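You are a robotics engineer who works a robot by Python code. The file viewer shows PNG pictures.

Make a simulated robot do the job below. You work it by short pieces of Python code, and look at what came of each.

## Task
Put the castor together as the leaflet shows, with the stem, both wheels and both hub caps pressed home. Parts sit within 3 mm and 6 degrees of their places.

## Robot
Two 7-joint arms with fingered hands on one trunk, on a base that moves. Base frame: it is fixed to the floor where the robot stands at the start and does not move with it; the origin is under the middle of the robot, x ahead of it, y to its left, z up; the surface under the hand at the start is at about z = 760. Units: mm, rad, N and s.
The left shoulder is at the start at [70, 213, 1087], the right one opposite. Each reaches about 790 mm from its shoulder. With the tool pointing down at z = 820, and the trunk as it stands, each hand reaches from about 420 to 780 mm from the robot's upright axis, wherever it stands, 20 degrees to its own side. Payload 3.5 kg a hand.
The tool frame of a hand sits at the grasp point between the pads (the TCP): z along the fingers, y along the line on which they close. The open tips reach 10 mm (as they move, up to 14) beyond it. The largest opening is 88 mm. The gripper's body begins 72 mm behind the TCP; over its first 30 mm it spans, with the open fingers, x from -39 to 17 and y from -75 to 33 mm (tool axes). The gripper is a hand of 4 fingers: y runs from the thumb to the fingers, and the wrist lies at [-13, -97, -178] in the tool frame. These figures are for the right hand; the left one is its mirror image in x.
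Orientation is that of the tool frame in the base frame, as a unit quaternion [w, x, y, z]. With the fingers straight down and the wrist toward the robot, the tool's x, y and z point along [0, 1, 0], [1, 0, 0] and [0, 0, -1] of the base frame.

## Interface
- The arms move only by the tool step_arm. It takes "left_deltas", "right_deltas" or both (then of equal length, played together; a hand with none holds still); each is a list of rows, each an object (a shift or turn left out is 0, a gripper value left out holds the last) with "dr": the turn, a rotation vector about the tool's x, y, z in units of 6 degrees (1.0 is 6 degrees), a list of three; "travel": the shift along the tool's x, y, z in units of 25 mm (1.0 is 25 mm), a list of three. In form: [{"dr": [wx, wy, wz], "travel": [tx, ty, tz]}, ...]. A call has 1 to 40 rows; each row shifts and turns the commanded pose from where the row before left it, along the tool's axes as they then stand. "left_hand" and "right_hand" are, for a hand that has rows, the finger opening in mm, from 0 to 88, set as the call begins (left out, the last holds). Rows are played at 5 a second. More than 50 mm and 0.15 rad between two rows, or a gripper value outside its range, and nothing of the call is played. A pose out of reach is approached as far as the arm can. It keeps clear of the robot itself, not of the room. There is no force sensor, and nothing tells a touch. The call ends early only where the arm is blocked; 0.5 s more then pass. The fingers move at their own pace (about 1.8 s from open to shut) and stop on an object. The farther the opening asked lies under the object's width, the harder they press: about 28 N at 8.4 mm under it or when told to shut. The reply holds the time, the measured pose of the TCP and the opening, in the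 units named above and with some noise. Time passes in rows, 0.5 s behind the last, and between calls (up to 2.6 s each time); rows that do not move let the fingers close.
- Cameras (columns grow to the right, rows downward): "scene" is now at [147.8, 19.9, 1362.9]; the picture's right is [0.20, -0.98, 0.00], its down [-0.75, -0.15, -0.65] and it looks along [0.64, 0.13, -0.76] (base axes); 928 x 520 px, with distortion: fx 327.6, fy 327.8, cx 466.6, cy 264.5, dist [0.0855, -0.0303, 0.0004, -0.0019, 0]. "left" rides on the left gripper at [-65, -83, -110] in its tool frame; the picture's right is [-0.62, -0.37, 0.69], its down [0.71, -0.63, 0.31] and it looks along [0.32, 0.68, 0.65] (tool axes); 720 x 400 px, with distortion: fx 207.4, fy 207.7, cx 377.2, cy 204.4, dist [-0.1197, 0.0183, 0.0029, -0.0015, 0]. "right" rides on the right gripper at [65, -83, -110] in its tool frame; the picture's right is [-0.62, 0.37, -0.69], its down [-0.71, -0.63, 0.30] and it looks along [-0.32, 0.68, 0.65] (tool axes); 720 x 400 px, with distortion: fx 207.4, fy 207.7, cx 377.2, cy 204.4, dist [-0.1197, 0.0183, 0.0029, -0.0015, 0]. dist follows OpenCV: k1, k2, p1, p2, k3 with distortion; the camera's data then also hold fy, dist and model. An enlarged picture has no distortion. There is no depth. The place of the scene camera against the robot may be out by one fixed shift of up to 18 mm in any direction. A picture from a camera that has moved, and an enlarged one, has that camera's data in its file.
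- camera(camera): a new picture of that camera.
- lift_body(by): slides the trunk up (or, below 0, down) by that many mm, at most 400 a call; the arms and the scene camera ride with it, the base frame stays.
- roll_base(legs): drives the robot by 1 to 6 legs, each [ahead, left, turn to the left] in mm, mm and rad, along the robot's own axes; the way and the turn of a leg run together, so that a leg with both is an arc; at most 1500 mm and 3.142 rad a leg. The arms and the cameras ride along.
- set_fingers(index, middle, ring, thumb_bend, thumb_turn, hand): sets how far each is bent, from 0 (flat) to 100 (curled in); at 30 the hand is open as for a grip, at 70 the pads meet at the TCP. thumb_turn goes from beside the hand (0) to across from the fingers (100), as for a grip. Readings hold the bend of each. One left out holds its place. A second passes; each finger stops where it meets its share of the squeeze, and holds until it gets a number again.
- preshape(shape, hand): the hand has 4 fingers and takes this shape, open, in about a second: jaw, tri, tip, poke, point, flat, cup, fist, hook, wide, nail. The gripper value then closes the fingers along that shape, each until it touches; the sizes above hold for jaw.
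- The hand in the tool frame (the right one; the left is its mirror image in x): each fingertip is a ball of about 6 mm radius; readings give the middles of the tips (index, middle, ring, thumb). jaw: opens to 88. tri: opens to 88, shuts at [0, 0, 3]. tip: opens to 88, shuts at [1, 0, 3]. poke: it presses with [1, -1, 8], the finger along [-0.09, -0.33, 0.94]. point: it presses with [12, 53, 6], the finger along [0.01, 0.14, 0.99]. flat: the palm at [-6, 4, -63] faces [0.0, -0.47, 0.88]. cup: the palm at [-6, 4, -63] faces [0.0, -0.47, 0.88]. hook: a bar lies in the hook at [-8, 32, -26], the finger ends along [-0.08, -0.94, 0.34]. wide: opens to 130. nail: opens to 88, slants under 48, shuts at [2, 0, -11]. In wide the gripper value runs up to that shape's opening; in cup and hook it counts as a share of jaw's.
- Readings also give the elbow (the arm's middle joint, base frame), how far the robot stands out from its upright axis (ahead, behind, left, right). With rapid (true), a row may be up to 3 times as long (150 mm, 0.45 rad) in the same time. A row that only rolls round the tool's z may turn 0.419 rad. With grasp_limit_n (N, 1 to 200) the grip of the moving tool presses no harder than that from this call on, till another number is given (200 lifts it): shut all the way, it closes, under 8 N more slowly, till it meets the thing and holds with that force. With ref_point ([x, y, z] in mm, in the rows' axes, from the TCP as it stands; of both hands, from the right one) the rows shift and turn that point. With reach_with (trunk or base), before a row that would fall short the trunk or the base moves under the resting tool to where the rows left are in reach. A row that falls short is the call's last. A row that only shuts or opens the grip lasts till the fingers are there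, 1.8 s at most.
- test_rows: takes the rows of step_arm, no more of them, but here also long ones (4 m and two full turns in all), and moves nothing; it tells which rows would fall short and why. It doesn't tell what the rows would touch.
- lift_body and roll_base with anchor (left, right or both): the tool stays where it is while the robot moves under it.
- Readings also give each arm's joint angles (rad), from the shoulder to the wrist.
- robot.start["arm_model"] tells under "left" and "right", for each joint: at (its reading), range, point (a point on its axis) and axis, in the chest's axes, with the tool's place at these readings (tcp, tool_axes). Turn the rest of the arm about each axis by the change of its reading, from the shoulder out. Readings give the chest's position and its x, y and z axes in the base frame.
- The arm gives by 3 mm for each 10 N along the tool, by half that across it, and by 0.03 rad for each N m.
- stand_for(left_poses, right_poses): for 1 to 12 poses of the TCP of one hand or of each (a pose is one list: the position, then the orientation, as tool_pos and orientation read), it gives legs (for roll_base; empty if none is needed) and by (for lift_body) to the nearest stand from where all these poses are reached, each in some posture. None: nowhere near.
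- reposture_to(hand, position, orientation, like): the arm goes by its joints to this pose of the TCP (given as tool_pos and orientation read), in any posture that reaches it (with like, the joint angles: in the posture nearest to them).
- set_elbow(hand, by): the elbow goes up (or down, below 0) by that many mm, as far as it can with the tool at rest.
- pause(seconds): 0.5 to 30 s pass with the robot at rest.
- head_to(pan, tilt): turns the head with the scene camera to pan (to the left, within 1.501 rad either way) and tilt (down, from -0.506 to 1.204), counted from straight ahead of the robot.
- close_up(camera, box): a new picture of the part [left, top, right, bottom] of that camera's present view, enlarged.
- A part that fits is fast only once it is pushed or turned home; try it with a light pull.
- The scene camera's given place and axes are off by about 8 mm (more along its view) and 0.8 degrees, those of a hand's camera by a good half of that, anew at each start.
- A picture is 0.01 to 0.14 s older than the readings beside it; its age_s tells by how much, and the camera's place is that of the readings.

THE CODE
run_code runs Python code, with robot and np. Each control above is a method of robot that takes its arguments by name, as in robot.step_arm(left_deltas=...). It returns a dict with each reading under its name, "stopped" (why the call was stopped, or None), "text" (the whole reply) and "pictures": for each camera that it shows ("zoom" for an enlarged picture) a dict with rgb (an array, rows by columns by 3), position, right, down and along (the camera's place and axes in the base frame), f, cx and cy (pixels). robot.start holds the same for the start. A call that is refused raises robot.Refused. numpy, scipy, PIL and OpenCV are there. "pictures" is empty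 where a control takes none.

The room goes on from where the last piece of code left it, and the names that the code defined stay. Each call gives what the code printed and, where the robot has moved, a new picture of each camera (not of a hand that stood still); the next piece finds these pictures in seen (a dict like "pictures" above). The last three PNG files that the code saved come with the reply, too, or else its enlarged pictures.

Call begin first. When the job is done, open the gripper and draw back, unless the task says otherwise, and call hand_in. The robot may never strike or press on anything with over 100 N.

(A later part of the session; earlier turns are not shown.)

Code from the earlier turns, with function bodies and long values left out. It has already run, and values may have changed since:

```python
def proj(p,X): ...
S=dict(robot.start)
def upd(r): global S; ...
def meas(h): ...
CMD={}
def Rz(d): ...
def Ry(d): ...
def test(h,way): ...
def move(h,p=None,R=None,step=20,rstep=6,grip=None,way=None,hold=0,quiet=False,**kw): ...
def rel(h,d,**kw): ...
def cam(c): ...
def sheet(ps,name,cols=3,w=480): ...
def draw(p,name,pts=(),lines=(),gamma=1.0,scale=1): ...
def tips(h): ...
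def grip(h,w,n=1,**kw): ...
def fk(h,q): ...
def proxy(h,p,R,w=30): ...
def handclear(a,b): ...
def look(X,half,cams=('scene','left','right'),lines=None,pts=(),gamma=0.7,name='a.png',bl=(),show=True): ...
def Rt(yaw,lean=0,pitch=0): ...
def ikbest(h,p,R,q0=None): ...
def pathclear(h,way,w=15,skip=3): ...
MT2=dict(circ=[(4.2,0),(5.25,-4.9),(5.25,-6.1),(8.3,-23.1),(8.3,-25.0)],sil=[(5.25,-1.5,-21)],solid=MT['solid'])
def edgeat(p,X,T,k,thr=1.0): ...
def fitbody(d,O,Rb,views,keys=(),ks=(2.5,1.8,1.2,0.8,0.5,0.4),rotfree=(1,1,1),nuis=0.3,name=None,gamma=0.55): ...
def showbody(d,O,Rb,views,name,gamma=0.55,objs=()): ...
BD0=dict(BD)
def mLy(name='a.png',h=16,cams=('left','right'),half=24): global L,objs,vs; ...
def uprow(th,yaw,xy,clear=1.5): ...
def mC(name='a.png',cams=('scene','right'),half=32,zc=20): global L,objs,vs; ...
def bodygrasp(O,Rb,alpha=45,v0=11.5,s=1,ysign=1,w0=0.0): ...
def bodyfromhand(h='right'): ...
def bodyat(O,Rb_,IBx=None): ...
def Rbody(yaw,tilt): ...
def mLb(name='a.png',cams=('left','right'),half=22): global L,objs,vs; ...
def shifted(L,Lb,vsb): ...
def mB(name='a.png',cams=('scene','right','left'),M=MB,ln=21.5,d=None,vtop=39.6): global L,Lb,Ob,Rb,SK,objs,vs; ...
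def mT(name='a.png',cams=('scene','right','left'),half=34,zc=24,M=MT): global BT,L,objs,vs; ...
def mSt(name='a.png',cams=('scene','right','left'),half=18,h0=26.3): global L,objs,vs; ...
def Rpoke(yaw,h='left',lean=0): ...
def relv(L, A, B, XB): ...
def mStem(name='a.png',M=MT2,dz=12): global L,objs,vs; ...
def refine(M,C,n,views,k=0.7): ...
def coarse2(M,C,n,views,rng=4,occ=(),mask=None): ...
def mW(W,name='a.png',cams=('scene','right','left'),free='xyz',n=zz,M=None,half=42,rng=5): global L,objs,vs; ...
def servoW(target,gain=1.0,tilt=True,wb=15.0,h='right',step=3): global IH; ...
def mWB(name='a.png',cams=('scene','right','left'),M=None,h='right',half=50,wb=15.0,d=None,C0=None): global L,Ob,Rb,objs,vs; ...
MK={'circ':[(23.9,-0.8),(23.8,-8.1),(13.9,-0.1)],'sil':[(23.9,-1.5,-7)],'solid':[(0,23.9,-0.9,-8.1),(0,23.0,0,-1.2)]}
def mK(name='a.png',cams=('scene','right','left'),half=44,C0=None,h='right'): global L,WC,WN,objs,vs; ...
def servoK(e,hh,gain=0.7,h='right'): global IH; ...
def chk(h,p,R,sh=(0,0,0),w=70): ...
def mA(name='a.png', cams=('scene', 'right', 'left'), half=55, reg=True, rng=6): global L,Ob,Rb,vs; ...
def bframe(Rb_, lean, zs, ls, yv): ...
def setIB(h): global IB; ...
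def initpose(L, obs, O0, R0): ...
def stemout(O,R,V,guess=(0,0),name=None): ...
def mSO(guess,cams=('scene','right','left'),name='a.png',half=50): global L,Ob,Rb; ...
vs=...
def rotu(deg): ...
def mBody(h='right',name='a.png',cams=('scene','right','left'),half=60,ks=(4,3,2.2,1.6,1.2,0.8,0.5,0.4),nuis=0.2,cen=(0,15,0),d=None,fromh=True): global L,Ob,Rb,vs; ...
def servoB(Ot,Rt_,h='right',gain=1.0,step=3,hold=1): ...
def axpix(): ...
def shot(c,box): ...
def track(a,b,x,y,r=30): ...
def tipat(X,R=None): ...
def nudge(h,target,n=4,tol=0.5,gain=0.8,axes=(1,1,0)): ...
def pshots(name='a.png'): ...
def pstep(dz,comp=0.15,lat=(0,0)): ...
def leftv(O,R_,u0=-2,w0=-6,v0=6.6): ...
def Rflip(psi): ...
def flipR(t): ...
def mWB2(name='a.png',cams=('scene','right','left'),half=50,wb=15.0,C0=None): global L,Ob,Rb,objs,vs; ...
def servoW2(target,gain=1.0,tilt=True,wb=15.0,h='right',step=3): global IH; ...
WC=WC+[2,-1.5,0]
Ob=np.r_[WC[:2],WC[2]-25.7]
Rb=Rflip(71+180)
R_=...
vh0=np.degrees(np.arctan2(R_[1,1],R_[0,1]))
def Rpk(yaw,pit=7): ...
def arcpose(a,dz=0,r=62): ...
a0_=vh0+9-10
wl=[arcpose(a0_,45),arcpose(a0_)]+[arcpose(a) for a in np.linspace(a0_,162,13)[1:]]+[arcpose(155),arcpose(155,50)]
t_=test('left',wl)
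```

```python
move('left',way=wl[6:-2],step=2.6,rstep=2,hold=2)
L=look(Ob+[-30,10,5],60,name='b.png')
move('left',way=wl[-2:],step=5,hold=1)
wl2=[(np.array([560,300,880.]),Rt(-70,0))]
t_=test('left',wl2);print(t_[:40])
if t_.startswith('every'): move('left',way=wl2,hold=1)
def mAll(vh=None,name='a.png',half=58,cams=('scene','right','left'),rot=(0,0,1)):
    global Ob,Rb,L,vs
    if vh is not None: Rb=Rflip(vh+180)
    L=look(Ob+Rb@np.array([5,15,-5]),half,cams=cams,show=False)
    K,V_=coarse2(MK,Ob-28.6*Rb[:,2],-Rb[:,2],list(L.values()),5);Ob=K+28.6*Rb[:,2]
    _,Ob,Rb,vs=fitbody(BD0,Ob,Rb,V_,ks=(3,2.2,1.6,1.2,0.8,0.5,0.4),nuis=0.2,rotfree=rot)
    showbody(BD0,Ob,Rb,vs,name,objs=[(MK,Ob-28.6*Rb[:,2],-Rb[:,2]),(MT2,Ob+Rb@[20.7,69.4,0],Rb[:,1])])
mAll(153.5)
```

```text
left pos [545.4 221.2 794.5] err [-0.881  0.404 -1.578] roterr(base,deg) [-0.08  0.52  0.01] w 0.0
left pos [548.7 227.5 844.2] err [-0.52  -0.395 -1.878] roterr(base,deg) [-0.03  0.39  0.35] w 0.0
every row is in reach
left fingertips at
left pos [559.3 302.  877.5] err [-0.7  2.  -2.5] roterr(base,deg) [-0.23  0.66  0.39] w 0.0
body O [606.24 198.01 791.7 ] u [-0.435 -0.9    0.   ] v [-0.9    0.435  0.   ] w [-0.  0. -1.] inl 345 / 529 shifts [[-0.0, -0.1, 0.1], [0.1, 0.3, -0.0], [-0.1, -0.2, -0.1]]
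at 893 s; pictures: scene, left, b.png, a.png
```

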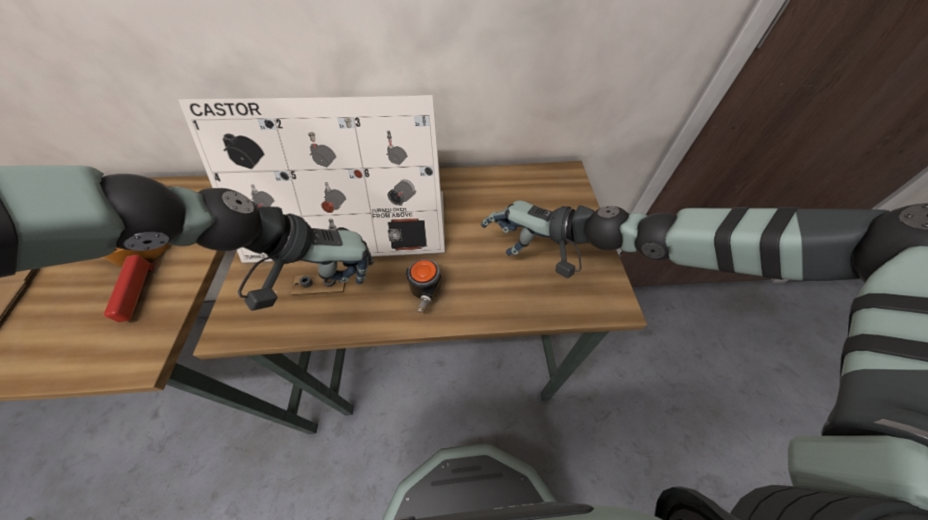

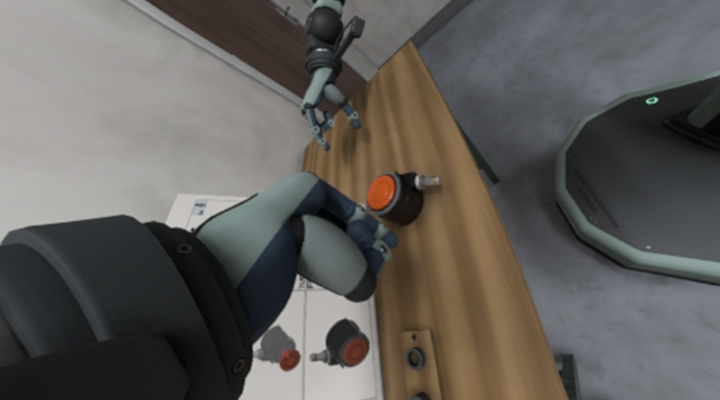

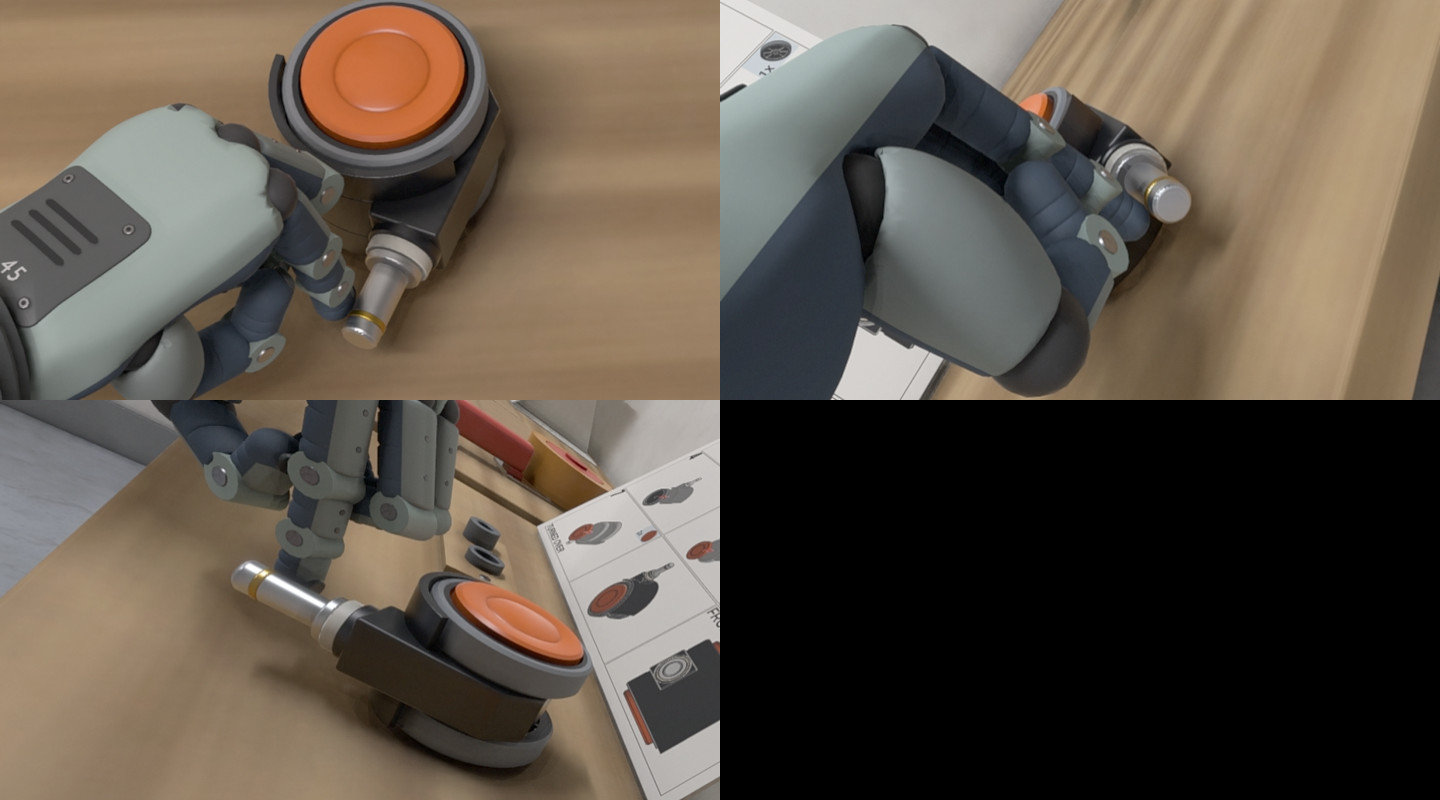

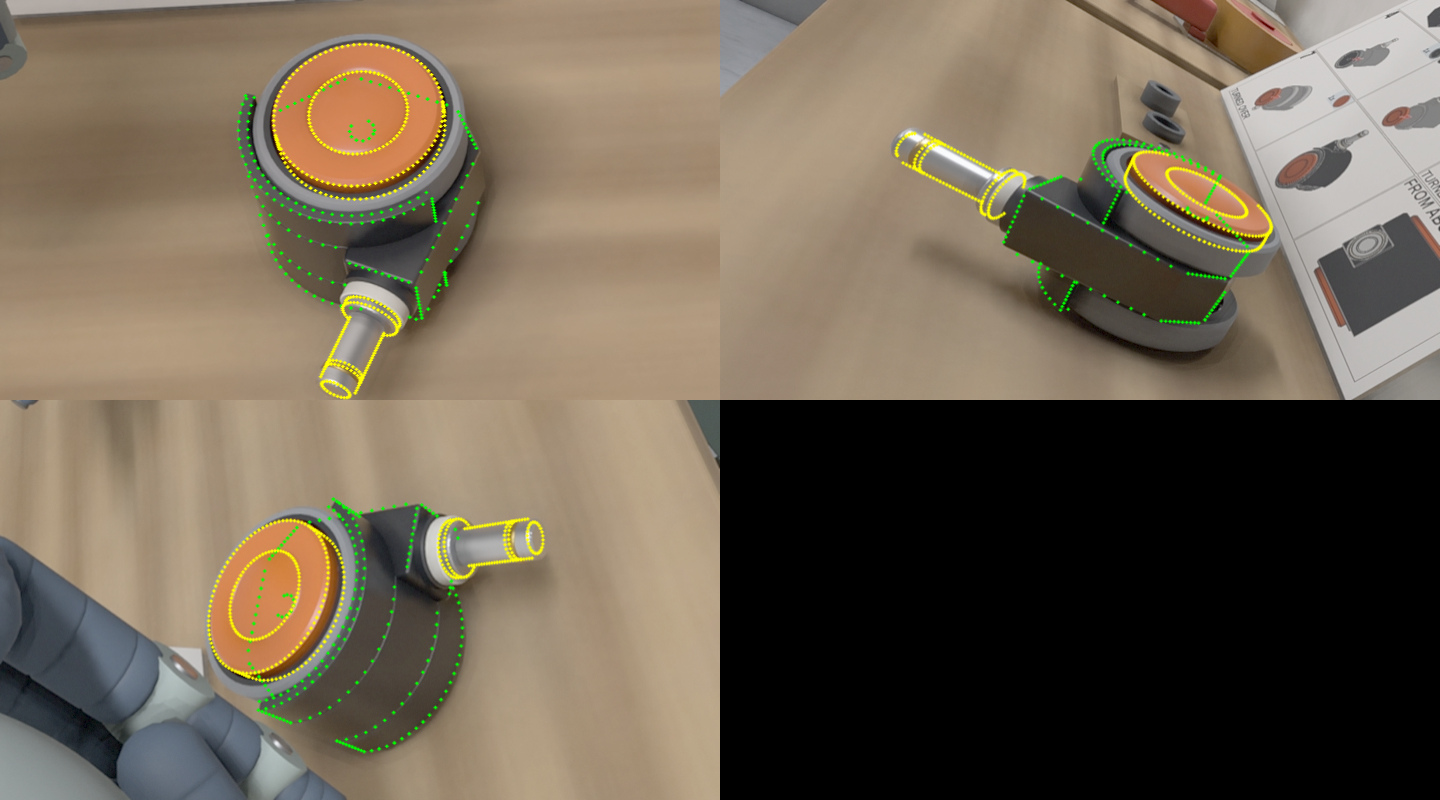

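```python
pg,Rg=bodygrasp(Ob,Rb,48,13.5,s=-1,w0=-2.5)
pre=pg-Rg[:,2]*55
wl=[(pre+[5,40,25],Rg),(pre,Rg)]
print(pathclear('left',wl+[(pg,Rg)],80,0),handclear(proxy('right',*meas('right'),63),proxy('left',pre,Rg,80)));t_=test('left',wl+[(pg,Rg)]);print(t_[:60])
if t_.startswith('every'):
    upd(robot.preshape(shape='tri',hand='left'))
    move('left',way=wl,grip=80,grasp_limit_n=6,hold=1)
    move('left',pg-Rg[:,2]*22,Rg,step=8,hold=2)
    print((tips('left')-Ob)@Rb)
    L=look(Ob+Rb@np.array([0,12,-12]),62,bl=['left'])
```

```text
[[89.0, 126.0], [64.0, 116.0], [23.0, 66.0]] 144.9364934550913
every row is in reach
left fingertips at the last pose, as n
left pos [561.8 222.  834. ] err [ 0.631  1.648 -1.077] roterr(base,deg) [-0.33  0.63  0.24] w 79.2
left pos [580.8 210.6 808.2] err [-0.249 -0.142 -2.353] roterr(base,deg) [-0.33  0.63  0.24] w 79.2
[[ 45.813  31.207 -10.264]
 [ 45.686  20.727 -18.49 ]
 [ -6.585  42.849 -65.115]
 [-46.955  26.824 -14.651]]
at 900 s; pictures: scene, left, a.png
```

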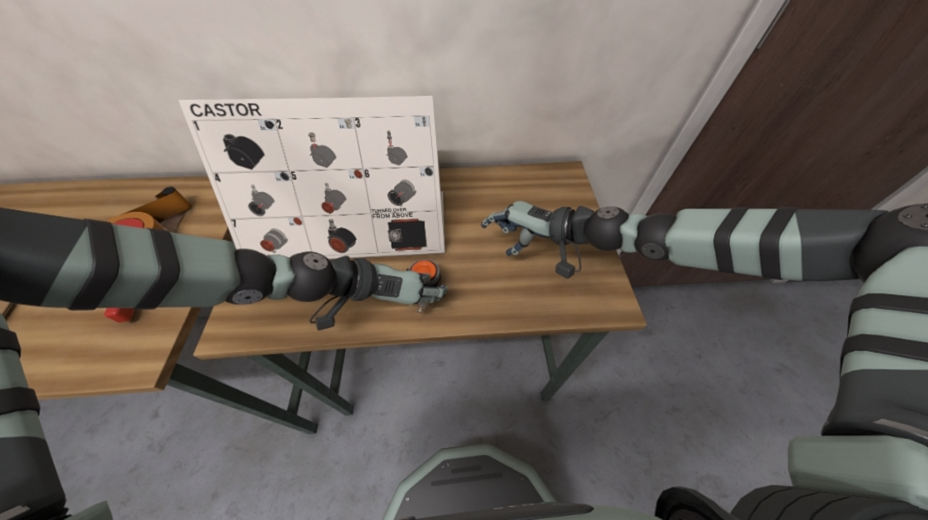

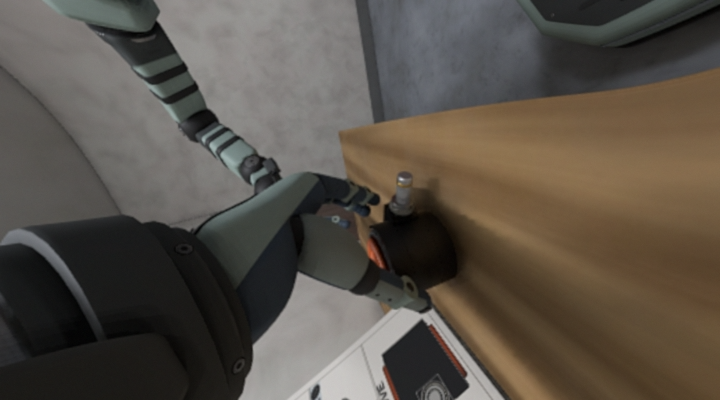

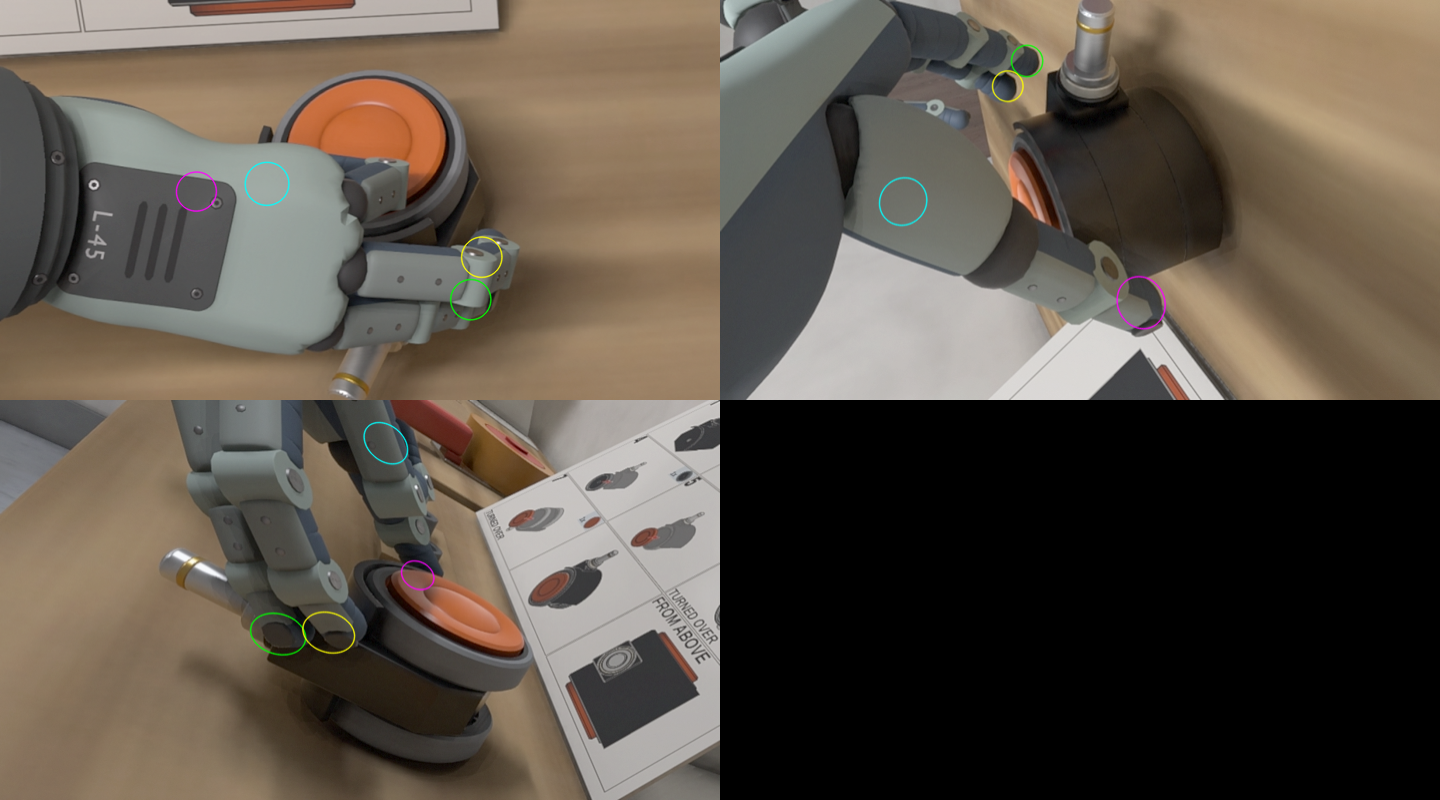

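```python
move('left',pg+[0,0,2.0]+0.8*Rb[:,0]-Rg[:,2]*6,Rg,step=4,hold=1)
L=look(Ob+Rb@np.array([0,8,-20]),45,cams=('right',),name='b.png')
move('left',pg+[0,0,2.0]+0.8*Rb[:,0],Rg,step=3,hold=2)
print((tips('left')-Ob)@Rb)
L=look(Ob+Rb@np.array([0,10,-12]),52,bl=['left'])
```

```text
left pos [592.  205.6 799.2] err [ 1.66   0.237 -1.463] roterr(base,deg) [-0.33  0.63  0.24] w 79.2
left pos [594.2 204.  793.5] err [ 0.246  0.385 -2.704] roterr(base,deg) [-0.33  0.63  0.24] w 79.2
[[ 45.923  16.27    4.436]
 [ 45.797   5.79   -3.79 ]
 [ -6.475  27.912 -50.415]
 [-46.844  11.888   0.049]]
at 902 s; pictures: scene, left, b.png, a.png
```

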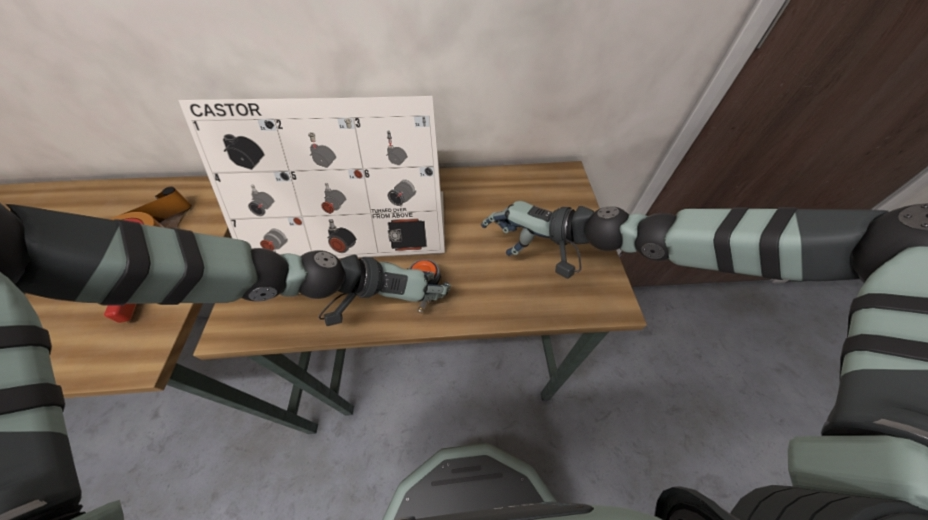

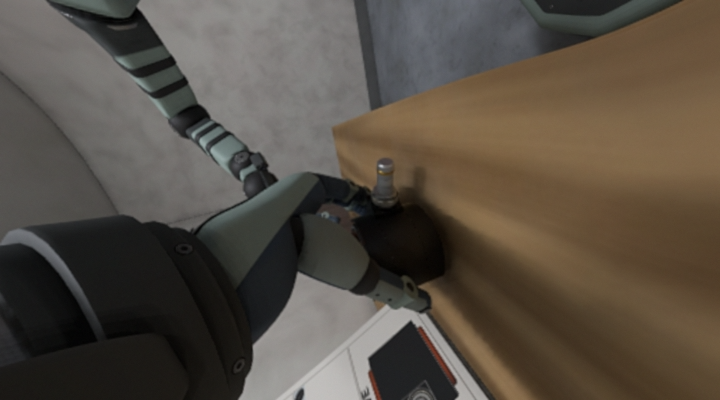

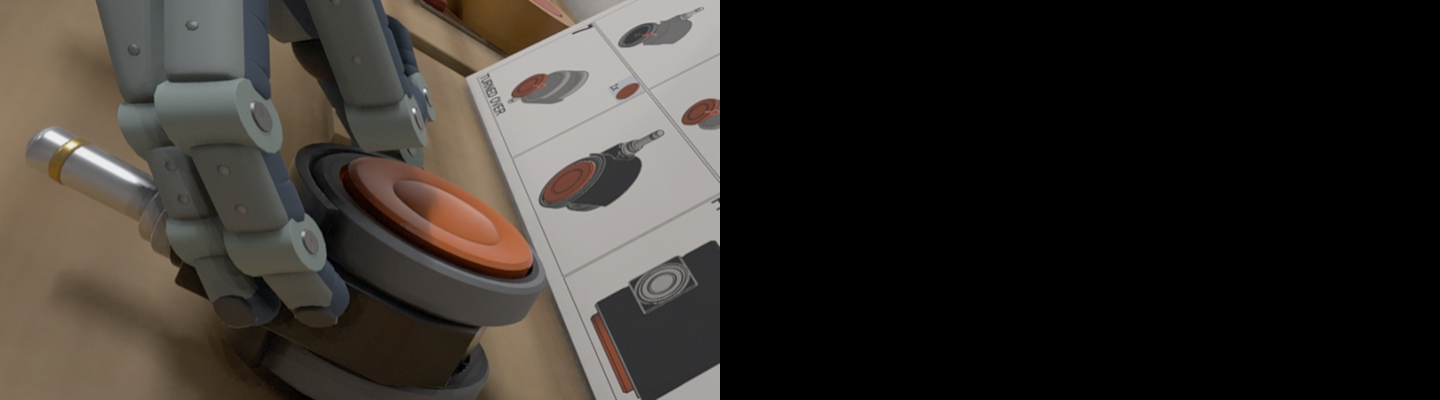

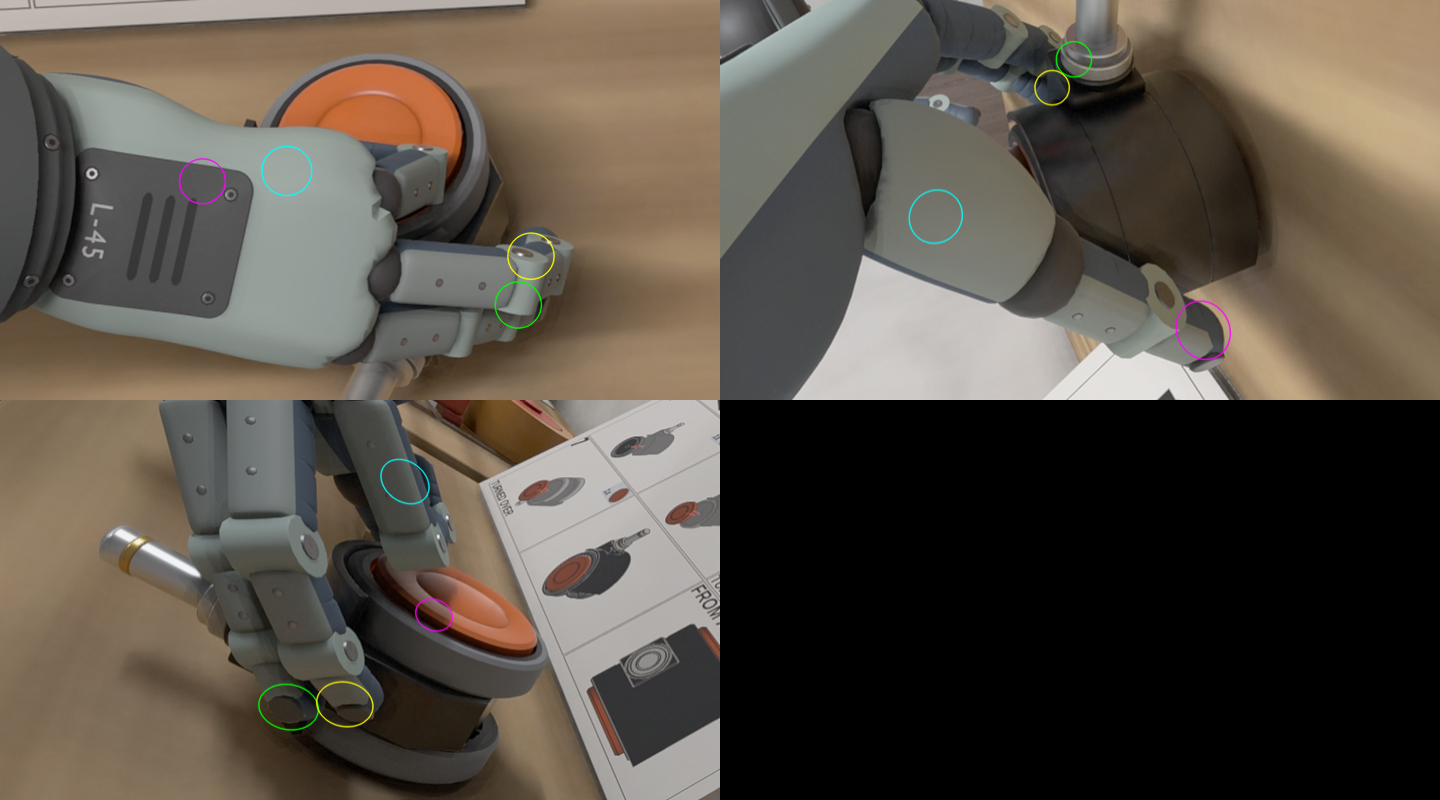

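```python
grip('left',70,2,grasp_limit_n=7)
grip('left',0,1,grasp_limit_n=7);grip('left',0,3,grasp_limit_n=7)
print((tips('left')-Ob)@Rb)
L=look(Ob+Rb@np.array([0,15,-5]),58,show=False)
showbody(BD0,Ob,Rb,list(L.values()),'a.png',objs=[(MK,Ob-28.6*Rb[:,2],-Rb[:,2]),(MT2,Ob+Rb@[20.7,69.4,0],Rb[:,1])])
```

```text
left w 70.3 [[-7.4, 41.0, 3.9], [6.9, 42.0, 3.1], [21.5, -5.9, -46.0], [0.3, -42.4, 2.4]] [38.0, 38.0, 95.0, 39.0, 98.0]
left w 59.1 [[-7.8, 37.6, 3.3], [7.2, 37.3, 2.9], [20.8, -6.0, -49.6], [-0.6, -34.9, 3.4]] [42.0, 42.0, 98.0, 44.0, 99.0]
left w 60.6 [[-7.1, 37.0, 3.5], [7.2, 37.3, 2.9], [21.0, -6.1, -54.4], [-0.6, -34.9, 3.4]] [41.0, 41.0, 100.0, 44.0, 99.0]
[[ 37.154  16.279   5.165]
 [ 37.311   5.979  -4.775]
 [ -6.485  33.864 -56.366]
 [-34.806  11.792   1.493]]
at 905 s; pictures: scene, left, a.png
```

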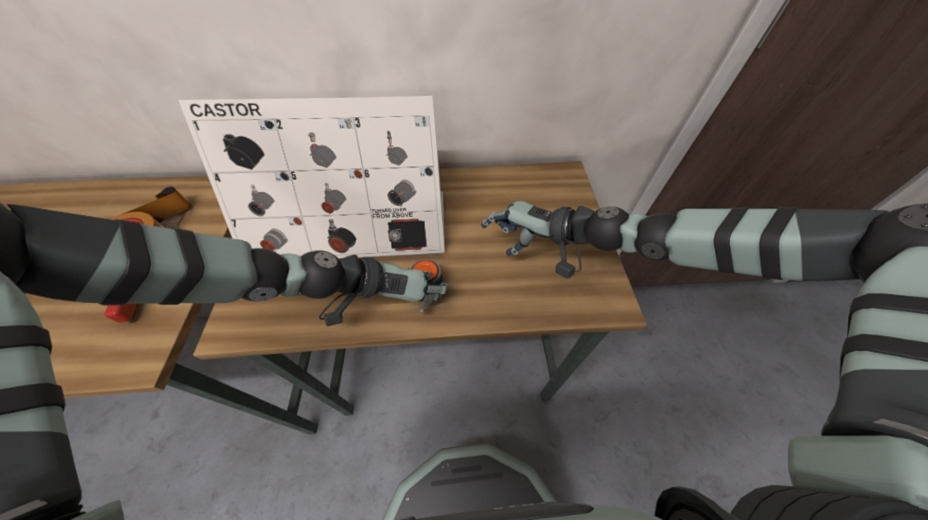

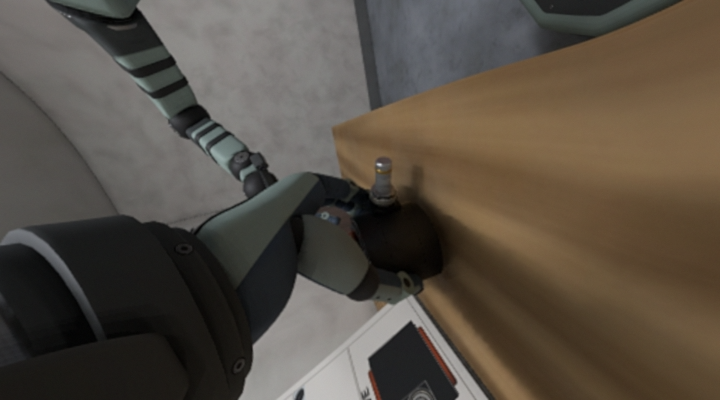

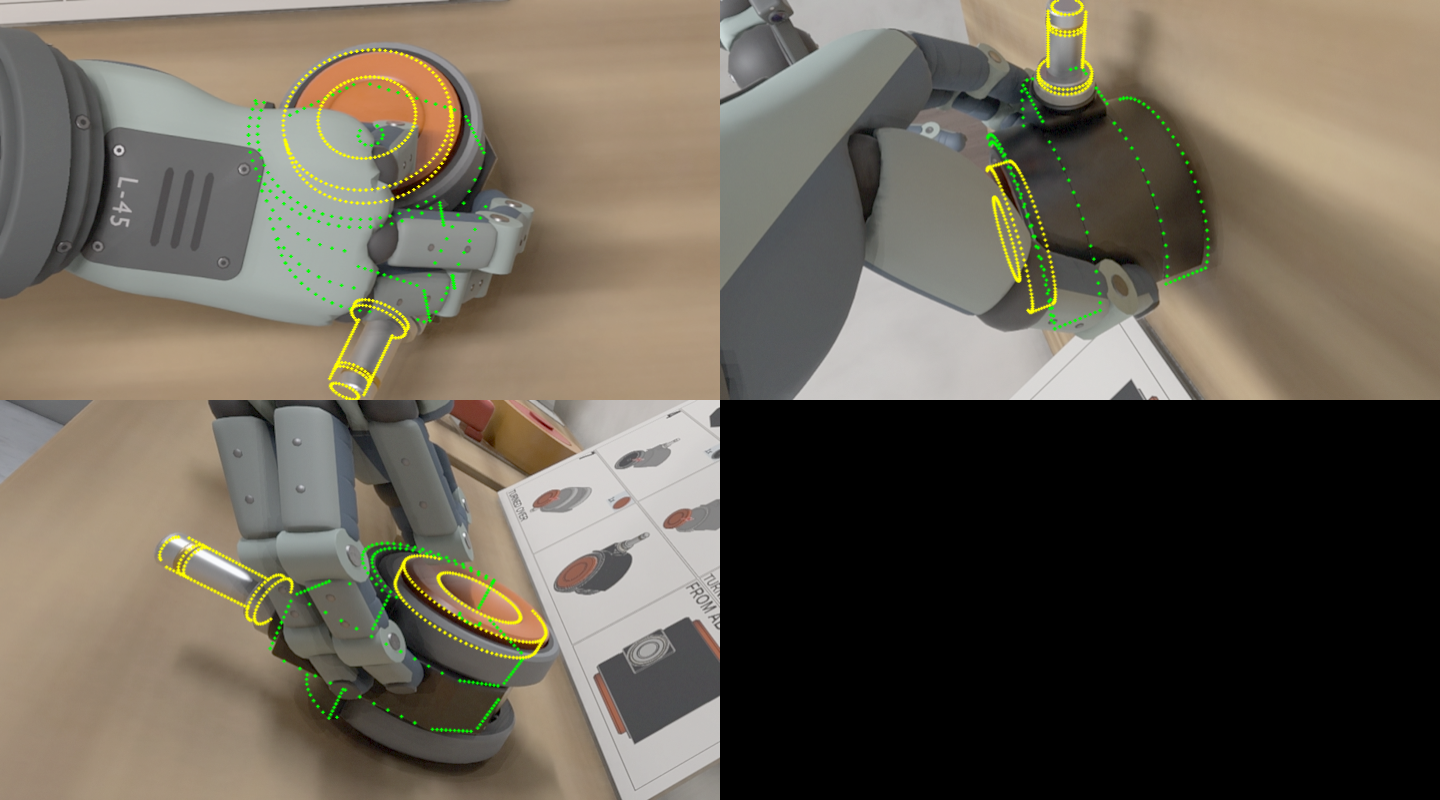

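```python
Ob=Ob+1.8*Rb[:,0];setIB('left')
OS0,RS0=Ob.copy(),Rb.copy();PL0=CMD['left']
rel('left',[0,0,16],step=4,hold=1);print(S['left_fingertips'])
wl=[bodyat([604,200,818],Rbody(-95,-72)),bodyat([600,200,818],Rbody(-55,-42)),bodyat([595,200,810],Rbody(-18,0))]
print(pathclear('left',wl,60,0),[handclear(proxy('right',*meas('right'),63),proxy('left',*w_,60)).round() for w_ in wl]);t_=test('left',wl);print(t_[:60])
if t_.startswith('every'):
    move('left',way=wl,step=7,rstep=3.5,hold=2)
    print(S['left_fingertips'])
    mBody('left',cen=(0,15,0),half=60,name='b.png');setIB('left')
```

```text
in hand [ 8.9  1.8 10.3] change [10.5 -3.5  7. ] [-33.8  34.6 -84.5]
left pos [594.6 205.3 810.9] err [ 0.646  1.685 -1.304] roterr(base,deg) [-0.33  0.63  0.24] w 60.7
[[-7.1, 37.0, 3.5], [7.2, 37.3, 2.9], [21.0, -4.4, -55.3], [-1.1, -35.8, 3.2]]
[[41.0, 79.0], [52.0, 72.0], [42.0, 52.0]] [np.float64(98.0), np.float64(82.0), np.float64(114.0)]
every row is in reach
left fingertips at the last pose, as n
left pos [594.5 202.8 820.9] err [ 0.59   0.557 -2.549] roterr(base,deg) [-0.07  0.34  0.04] w 60.8
[[-7.1, 36.6, 3.5], [7.2, 37.3, 2.9], [21.0, -4.4, -55.3], [0.1, -35.0, 3.5]]
body O [595.38 199.   806.86] u [ 0.956 -0.291  0.039] v [-0.046 -0.018  0.999] w [-0.29  -0.957 -0.03 ] inl 291 / 411 shifts [[0.1, -0.7, -0.1], [-0.1, -0.0, -0.6], [0.0, 0.7, 0.7]]
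tips in body [[35.2, 15.5, 3.8], [35.5, 4.8, -5.8], [-4.3, 33.3, -59.8], [-36.5, 13.4, -1.5]]
in hand [ 8.3  2.1 11.8] change [-0.6  0.3  1.5] [1.9 1.1 2.5]
at 915 s; pictures: scene, left, b.png
```

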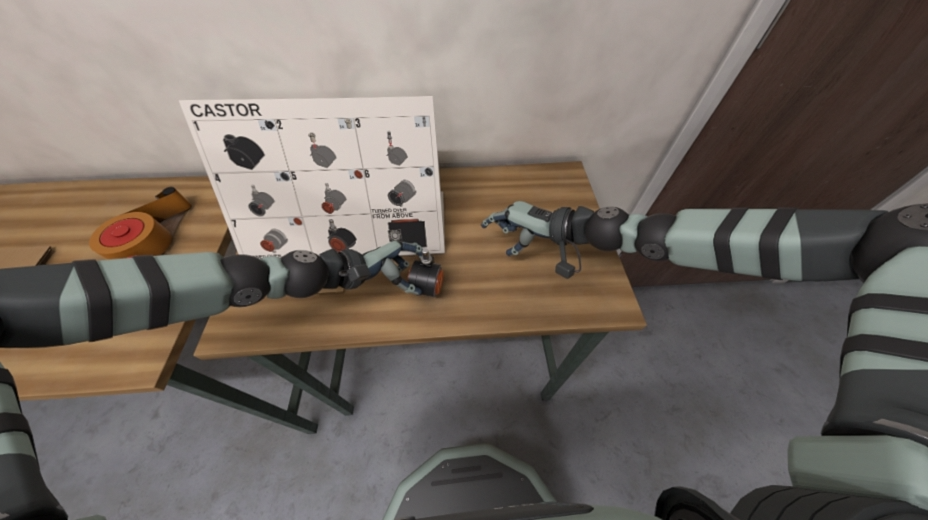

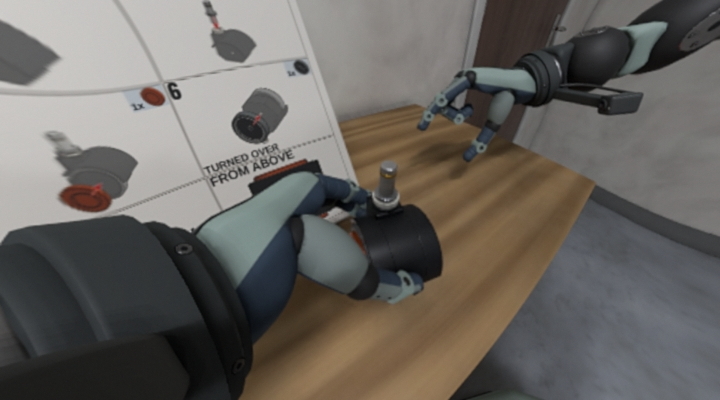

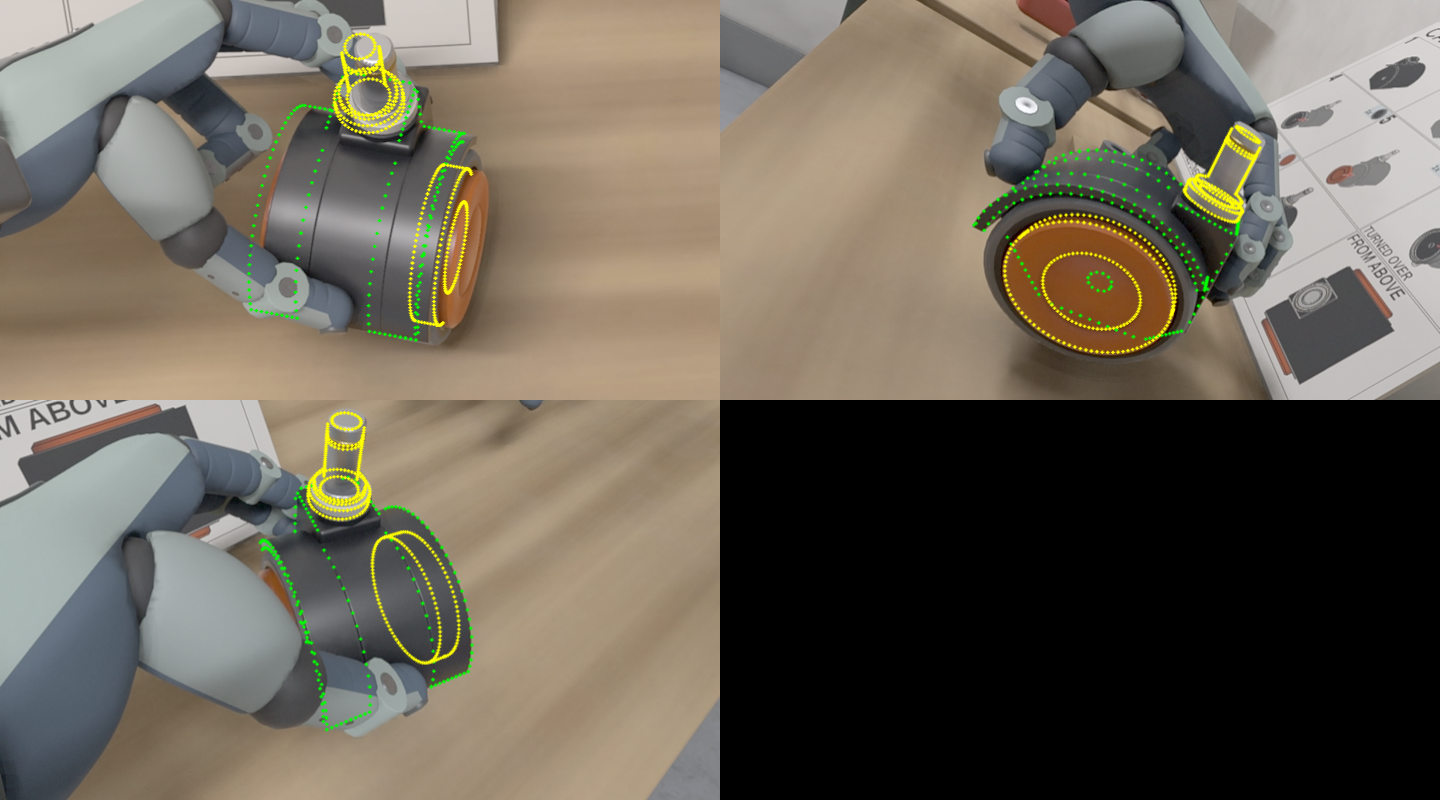

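```python
u_,v_=proj(cam('left'),Ob+Rb@np.array([5,22,-24]));BXL=[int(u_-54),int(v_-30),int(u_+54),int(v_+30)]
r0=shot('left',BXL)
wl=[bodyat([590,190,822],Rbody(-12,25)),bodyat([585,180,845],Rbody(-8,50))]
print(pathclear('left',wl,60,0),[handclear(proxy('right',*meas('right'),63),proxy('left',*w_,60)).round() for w_ in wl]);t_=test('left',wl);print(t_[:200])
q,e_,mg=ikbest('left',*wl[-1]);pt,Rt_,P,A=fk('left',q);print(mg,P.round(0))
```

```text
[[42.0, 51.0], [-2.0, 52.0]] [np.float64(112.0), np.float64(107.0)]
every row is in reach
left fingertips at the last pose, as now bent (base frame): [[621.0, 185.0, 855.0], [621.0, 184.0, 841.0], [590.0, 245.0, 818.0], [551.0, 198.0, 850.0]]
0.8604964167608324 [[ 184.  297. 1085.]
 [ 184.  364. 1085.]
 [ 231.  430. 1049.]
 [ 352.  566.  948.]
 [ 466.  428.  814.]
 [ 521.  381.  809.]
 [ 545.  333.  816.]]
at 915 s; pictures: scene, 2858_zoom.png
```

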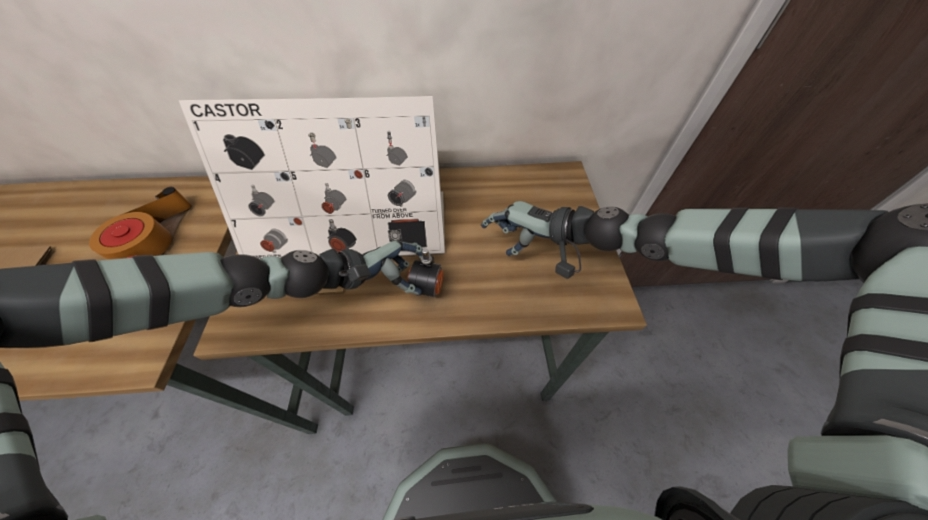

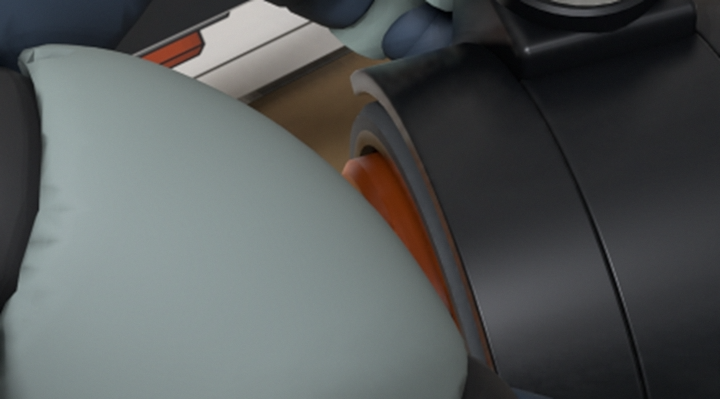

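```python
wl=[bodyat([590,190,826],Rbody(-12,22)),bodyat([585,180,855],Rbody(-8,40))]
pc_=pathclear('left',wl,60,0);t_=test('left',wl);print(pc_,t_[:40])
if t_.startswith('every') and np.min(pc_)>25:
    move('left',way=wl,step=6,rstep=3,hold=3)
    r1=shot('left',BXL);sheet([draw(r0,None,gamma=0.6),draw(r1,None,gamma=0.6)],'a.png',2,720)
    print([track(r0,r1,x,y,r).tolist() for x,y,r in ((372,172,22),(375,95,25),(540,45,30))],S['left_fingertips'],S['left_elbow'])
    Ob,Rb=bodyfromhand('left');L=look(Ob+Rb@np.array([0,10,-10]),55,cams=('scene','right'),name='b.png')
```

```text
[[42.0, 52.0], [41.0, 55.0]] every row is in reach
left fingertips at
left pos [586.2 191.4 861.7] err [ 0.929 -0.593 -1.578] roterr(base,deg) [ 0.01  0.27 -0.14] w 60.1
[[127.4, -30.31, 0.72], [23.92, 156.1, 0.74], [-3.1, 3.98, 0.93]] [[-7.1, 36.6, 3.5], [7.2, 37.3, 2.9], [21.0, -4.4, -55.3], [0.1, -35.0, 3.5]] [383.1, 574.2, 1012.0]
at 919 s; pictures: scene, left, a.png, b.png
```

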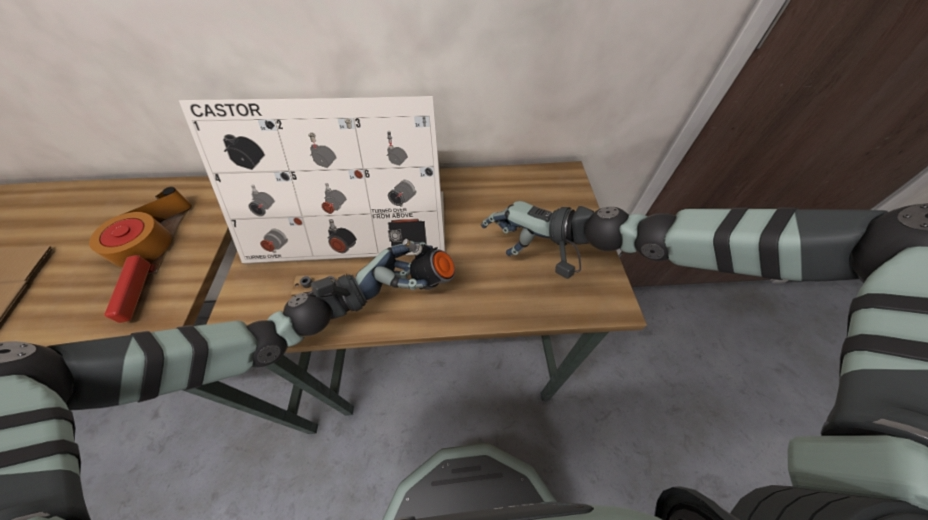

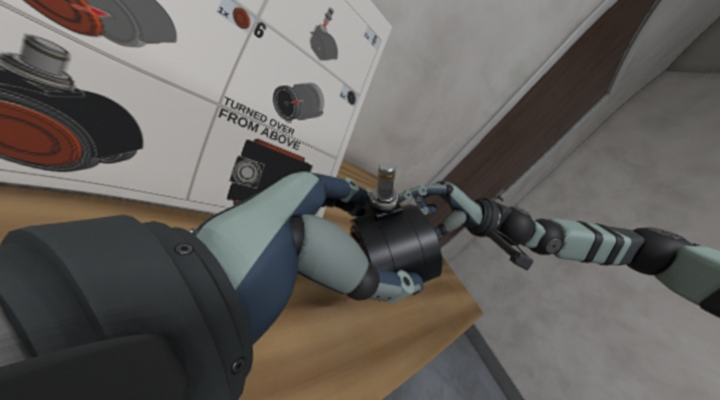

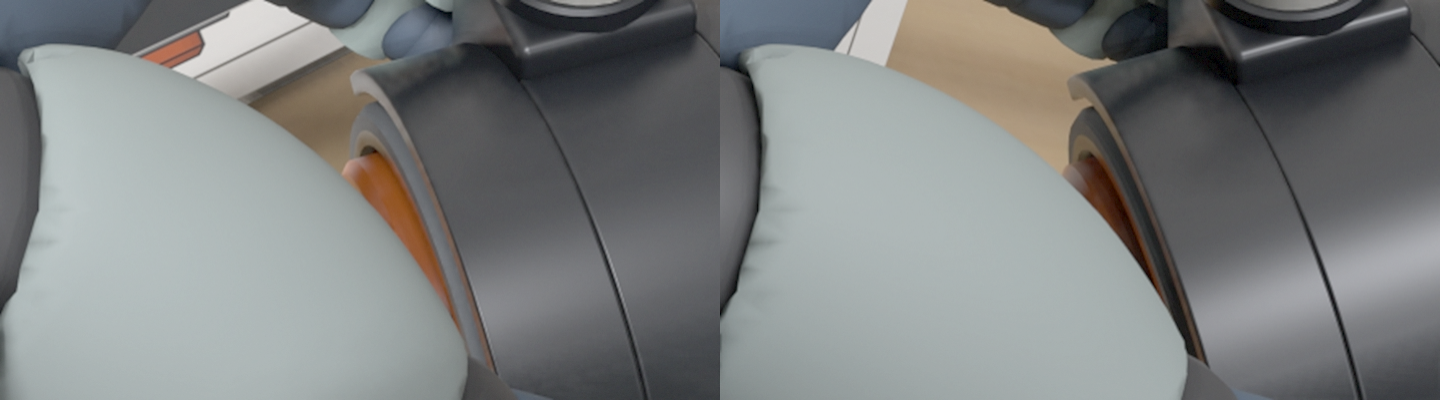

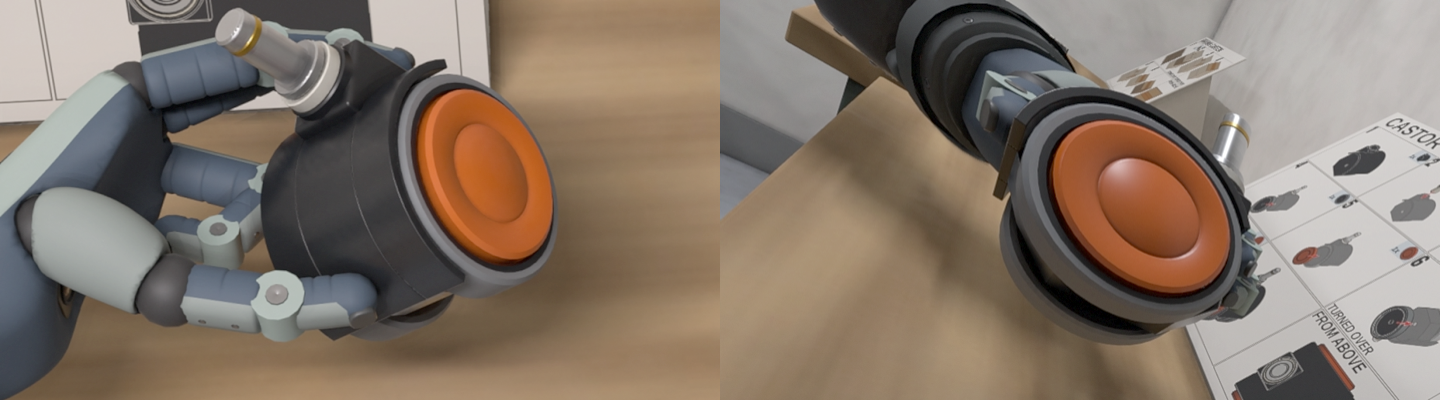

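```python
wl=[bodyat([583,175,885],Rbody(-8,50)),bodyat([580,170,925],Rbody(-8,62))]
pc_=pathclear('left',wl,60,0);t_=test('left',wl);print(pc_,t_[:100],[handclear(proxy('right',*meas('right'),63),proxy('left',*w_,60)).round() for w_ in wl])
q,e_,mg=ikbest('left',*wl[-1]);print(mg,fk('left',q)[2].round(0)[3:])
if t_.startswith('every') and np.min(pc_)>25:
    move('left',way=wl,step=7,rstep=3,hold=6)
    r1=shot('left',BXL);sheet([draw(r0,None,gamma=0.6),draw(r1,None,gamma=0.6)],'a.png',2,720)
    print(S['left_fingertips'],S['left_elbow'])
    Ob,Rb=bodyfromhand('left');print(Rb[:,2]);L=look(Ob+Rb@np.array([0,10,-10]),55,cams=('scene','right'),name='b.png')
```

```text
[[38.0, 69.0], [38.0, 83.0]] every row is in reach
left fingertips at the last pose, as now bent (base frame): [[617.0, 178.0, 93 [np.float64(105.0), np.float64(107.0)]
0.7196045325266884 [[357. 568. 957.]
 [461. 408. 841.]
 [514. 359. 850.]
 [539. 313. 867.]]
left pos [581.7 185.  927. ] err [ 1.118  0.796 -1.212] roterr(base,deg) [-0.11  0.33  0.12] w 59.8
[[-7.1, 36.6, 3.5], [7.2, 37.3, 2.9], [21.0, -4.4, -55.3], [0.1, -35.0, 3.5]] [380.5, 562.4, 977.9]
[-0.059 -0.463  0.884]
at 923 s; pictures: scene, left, a.png, b.png
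```

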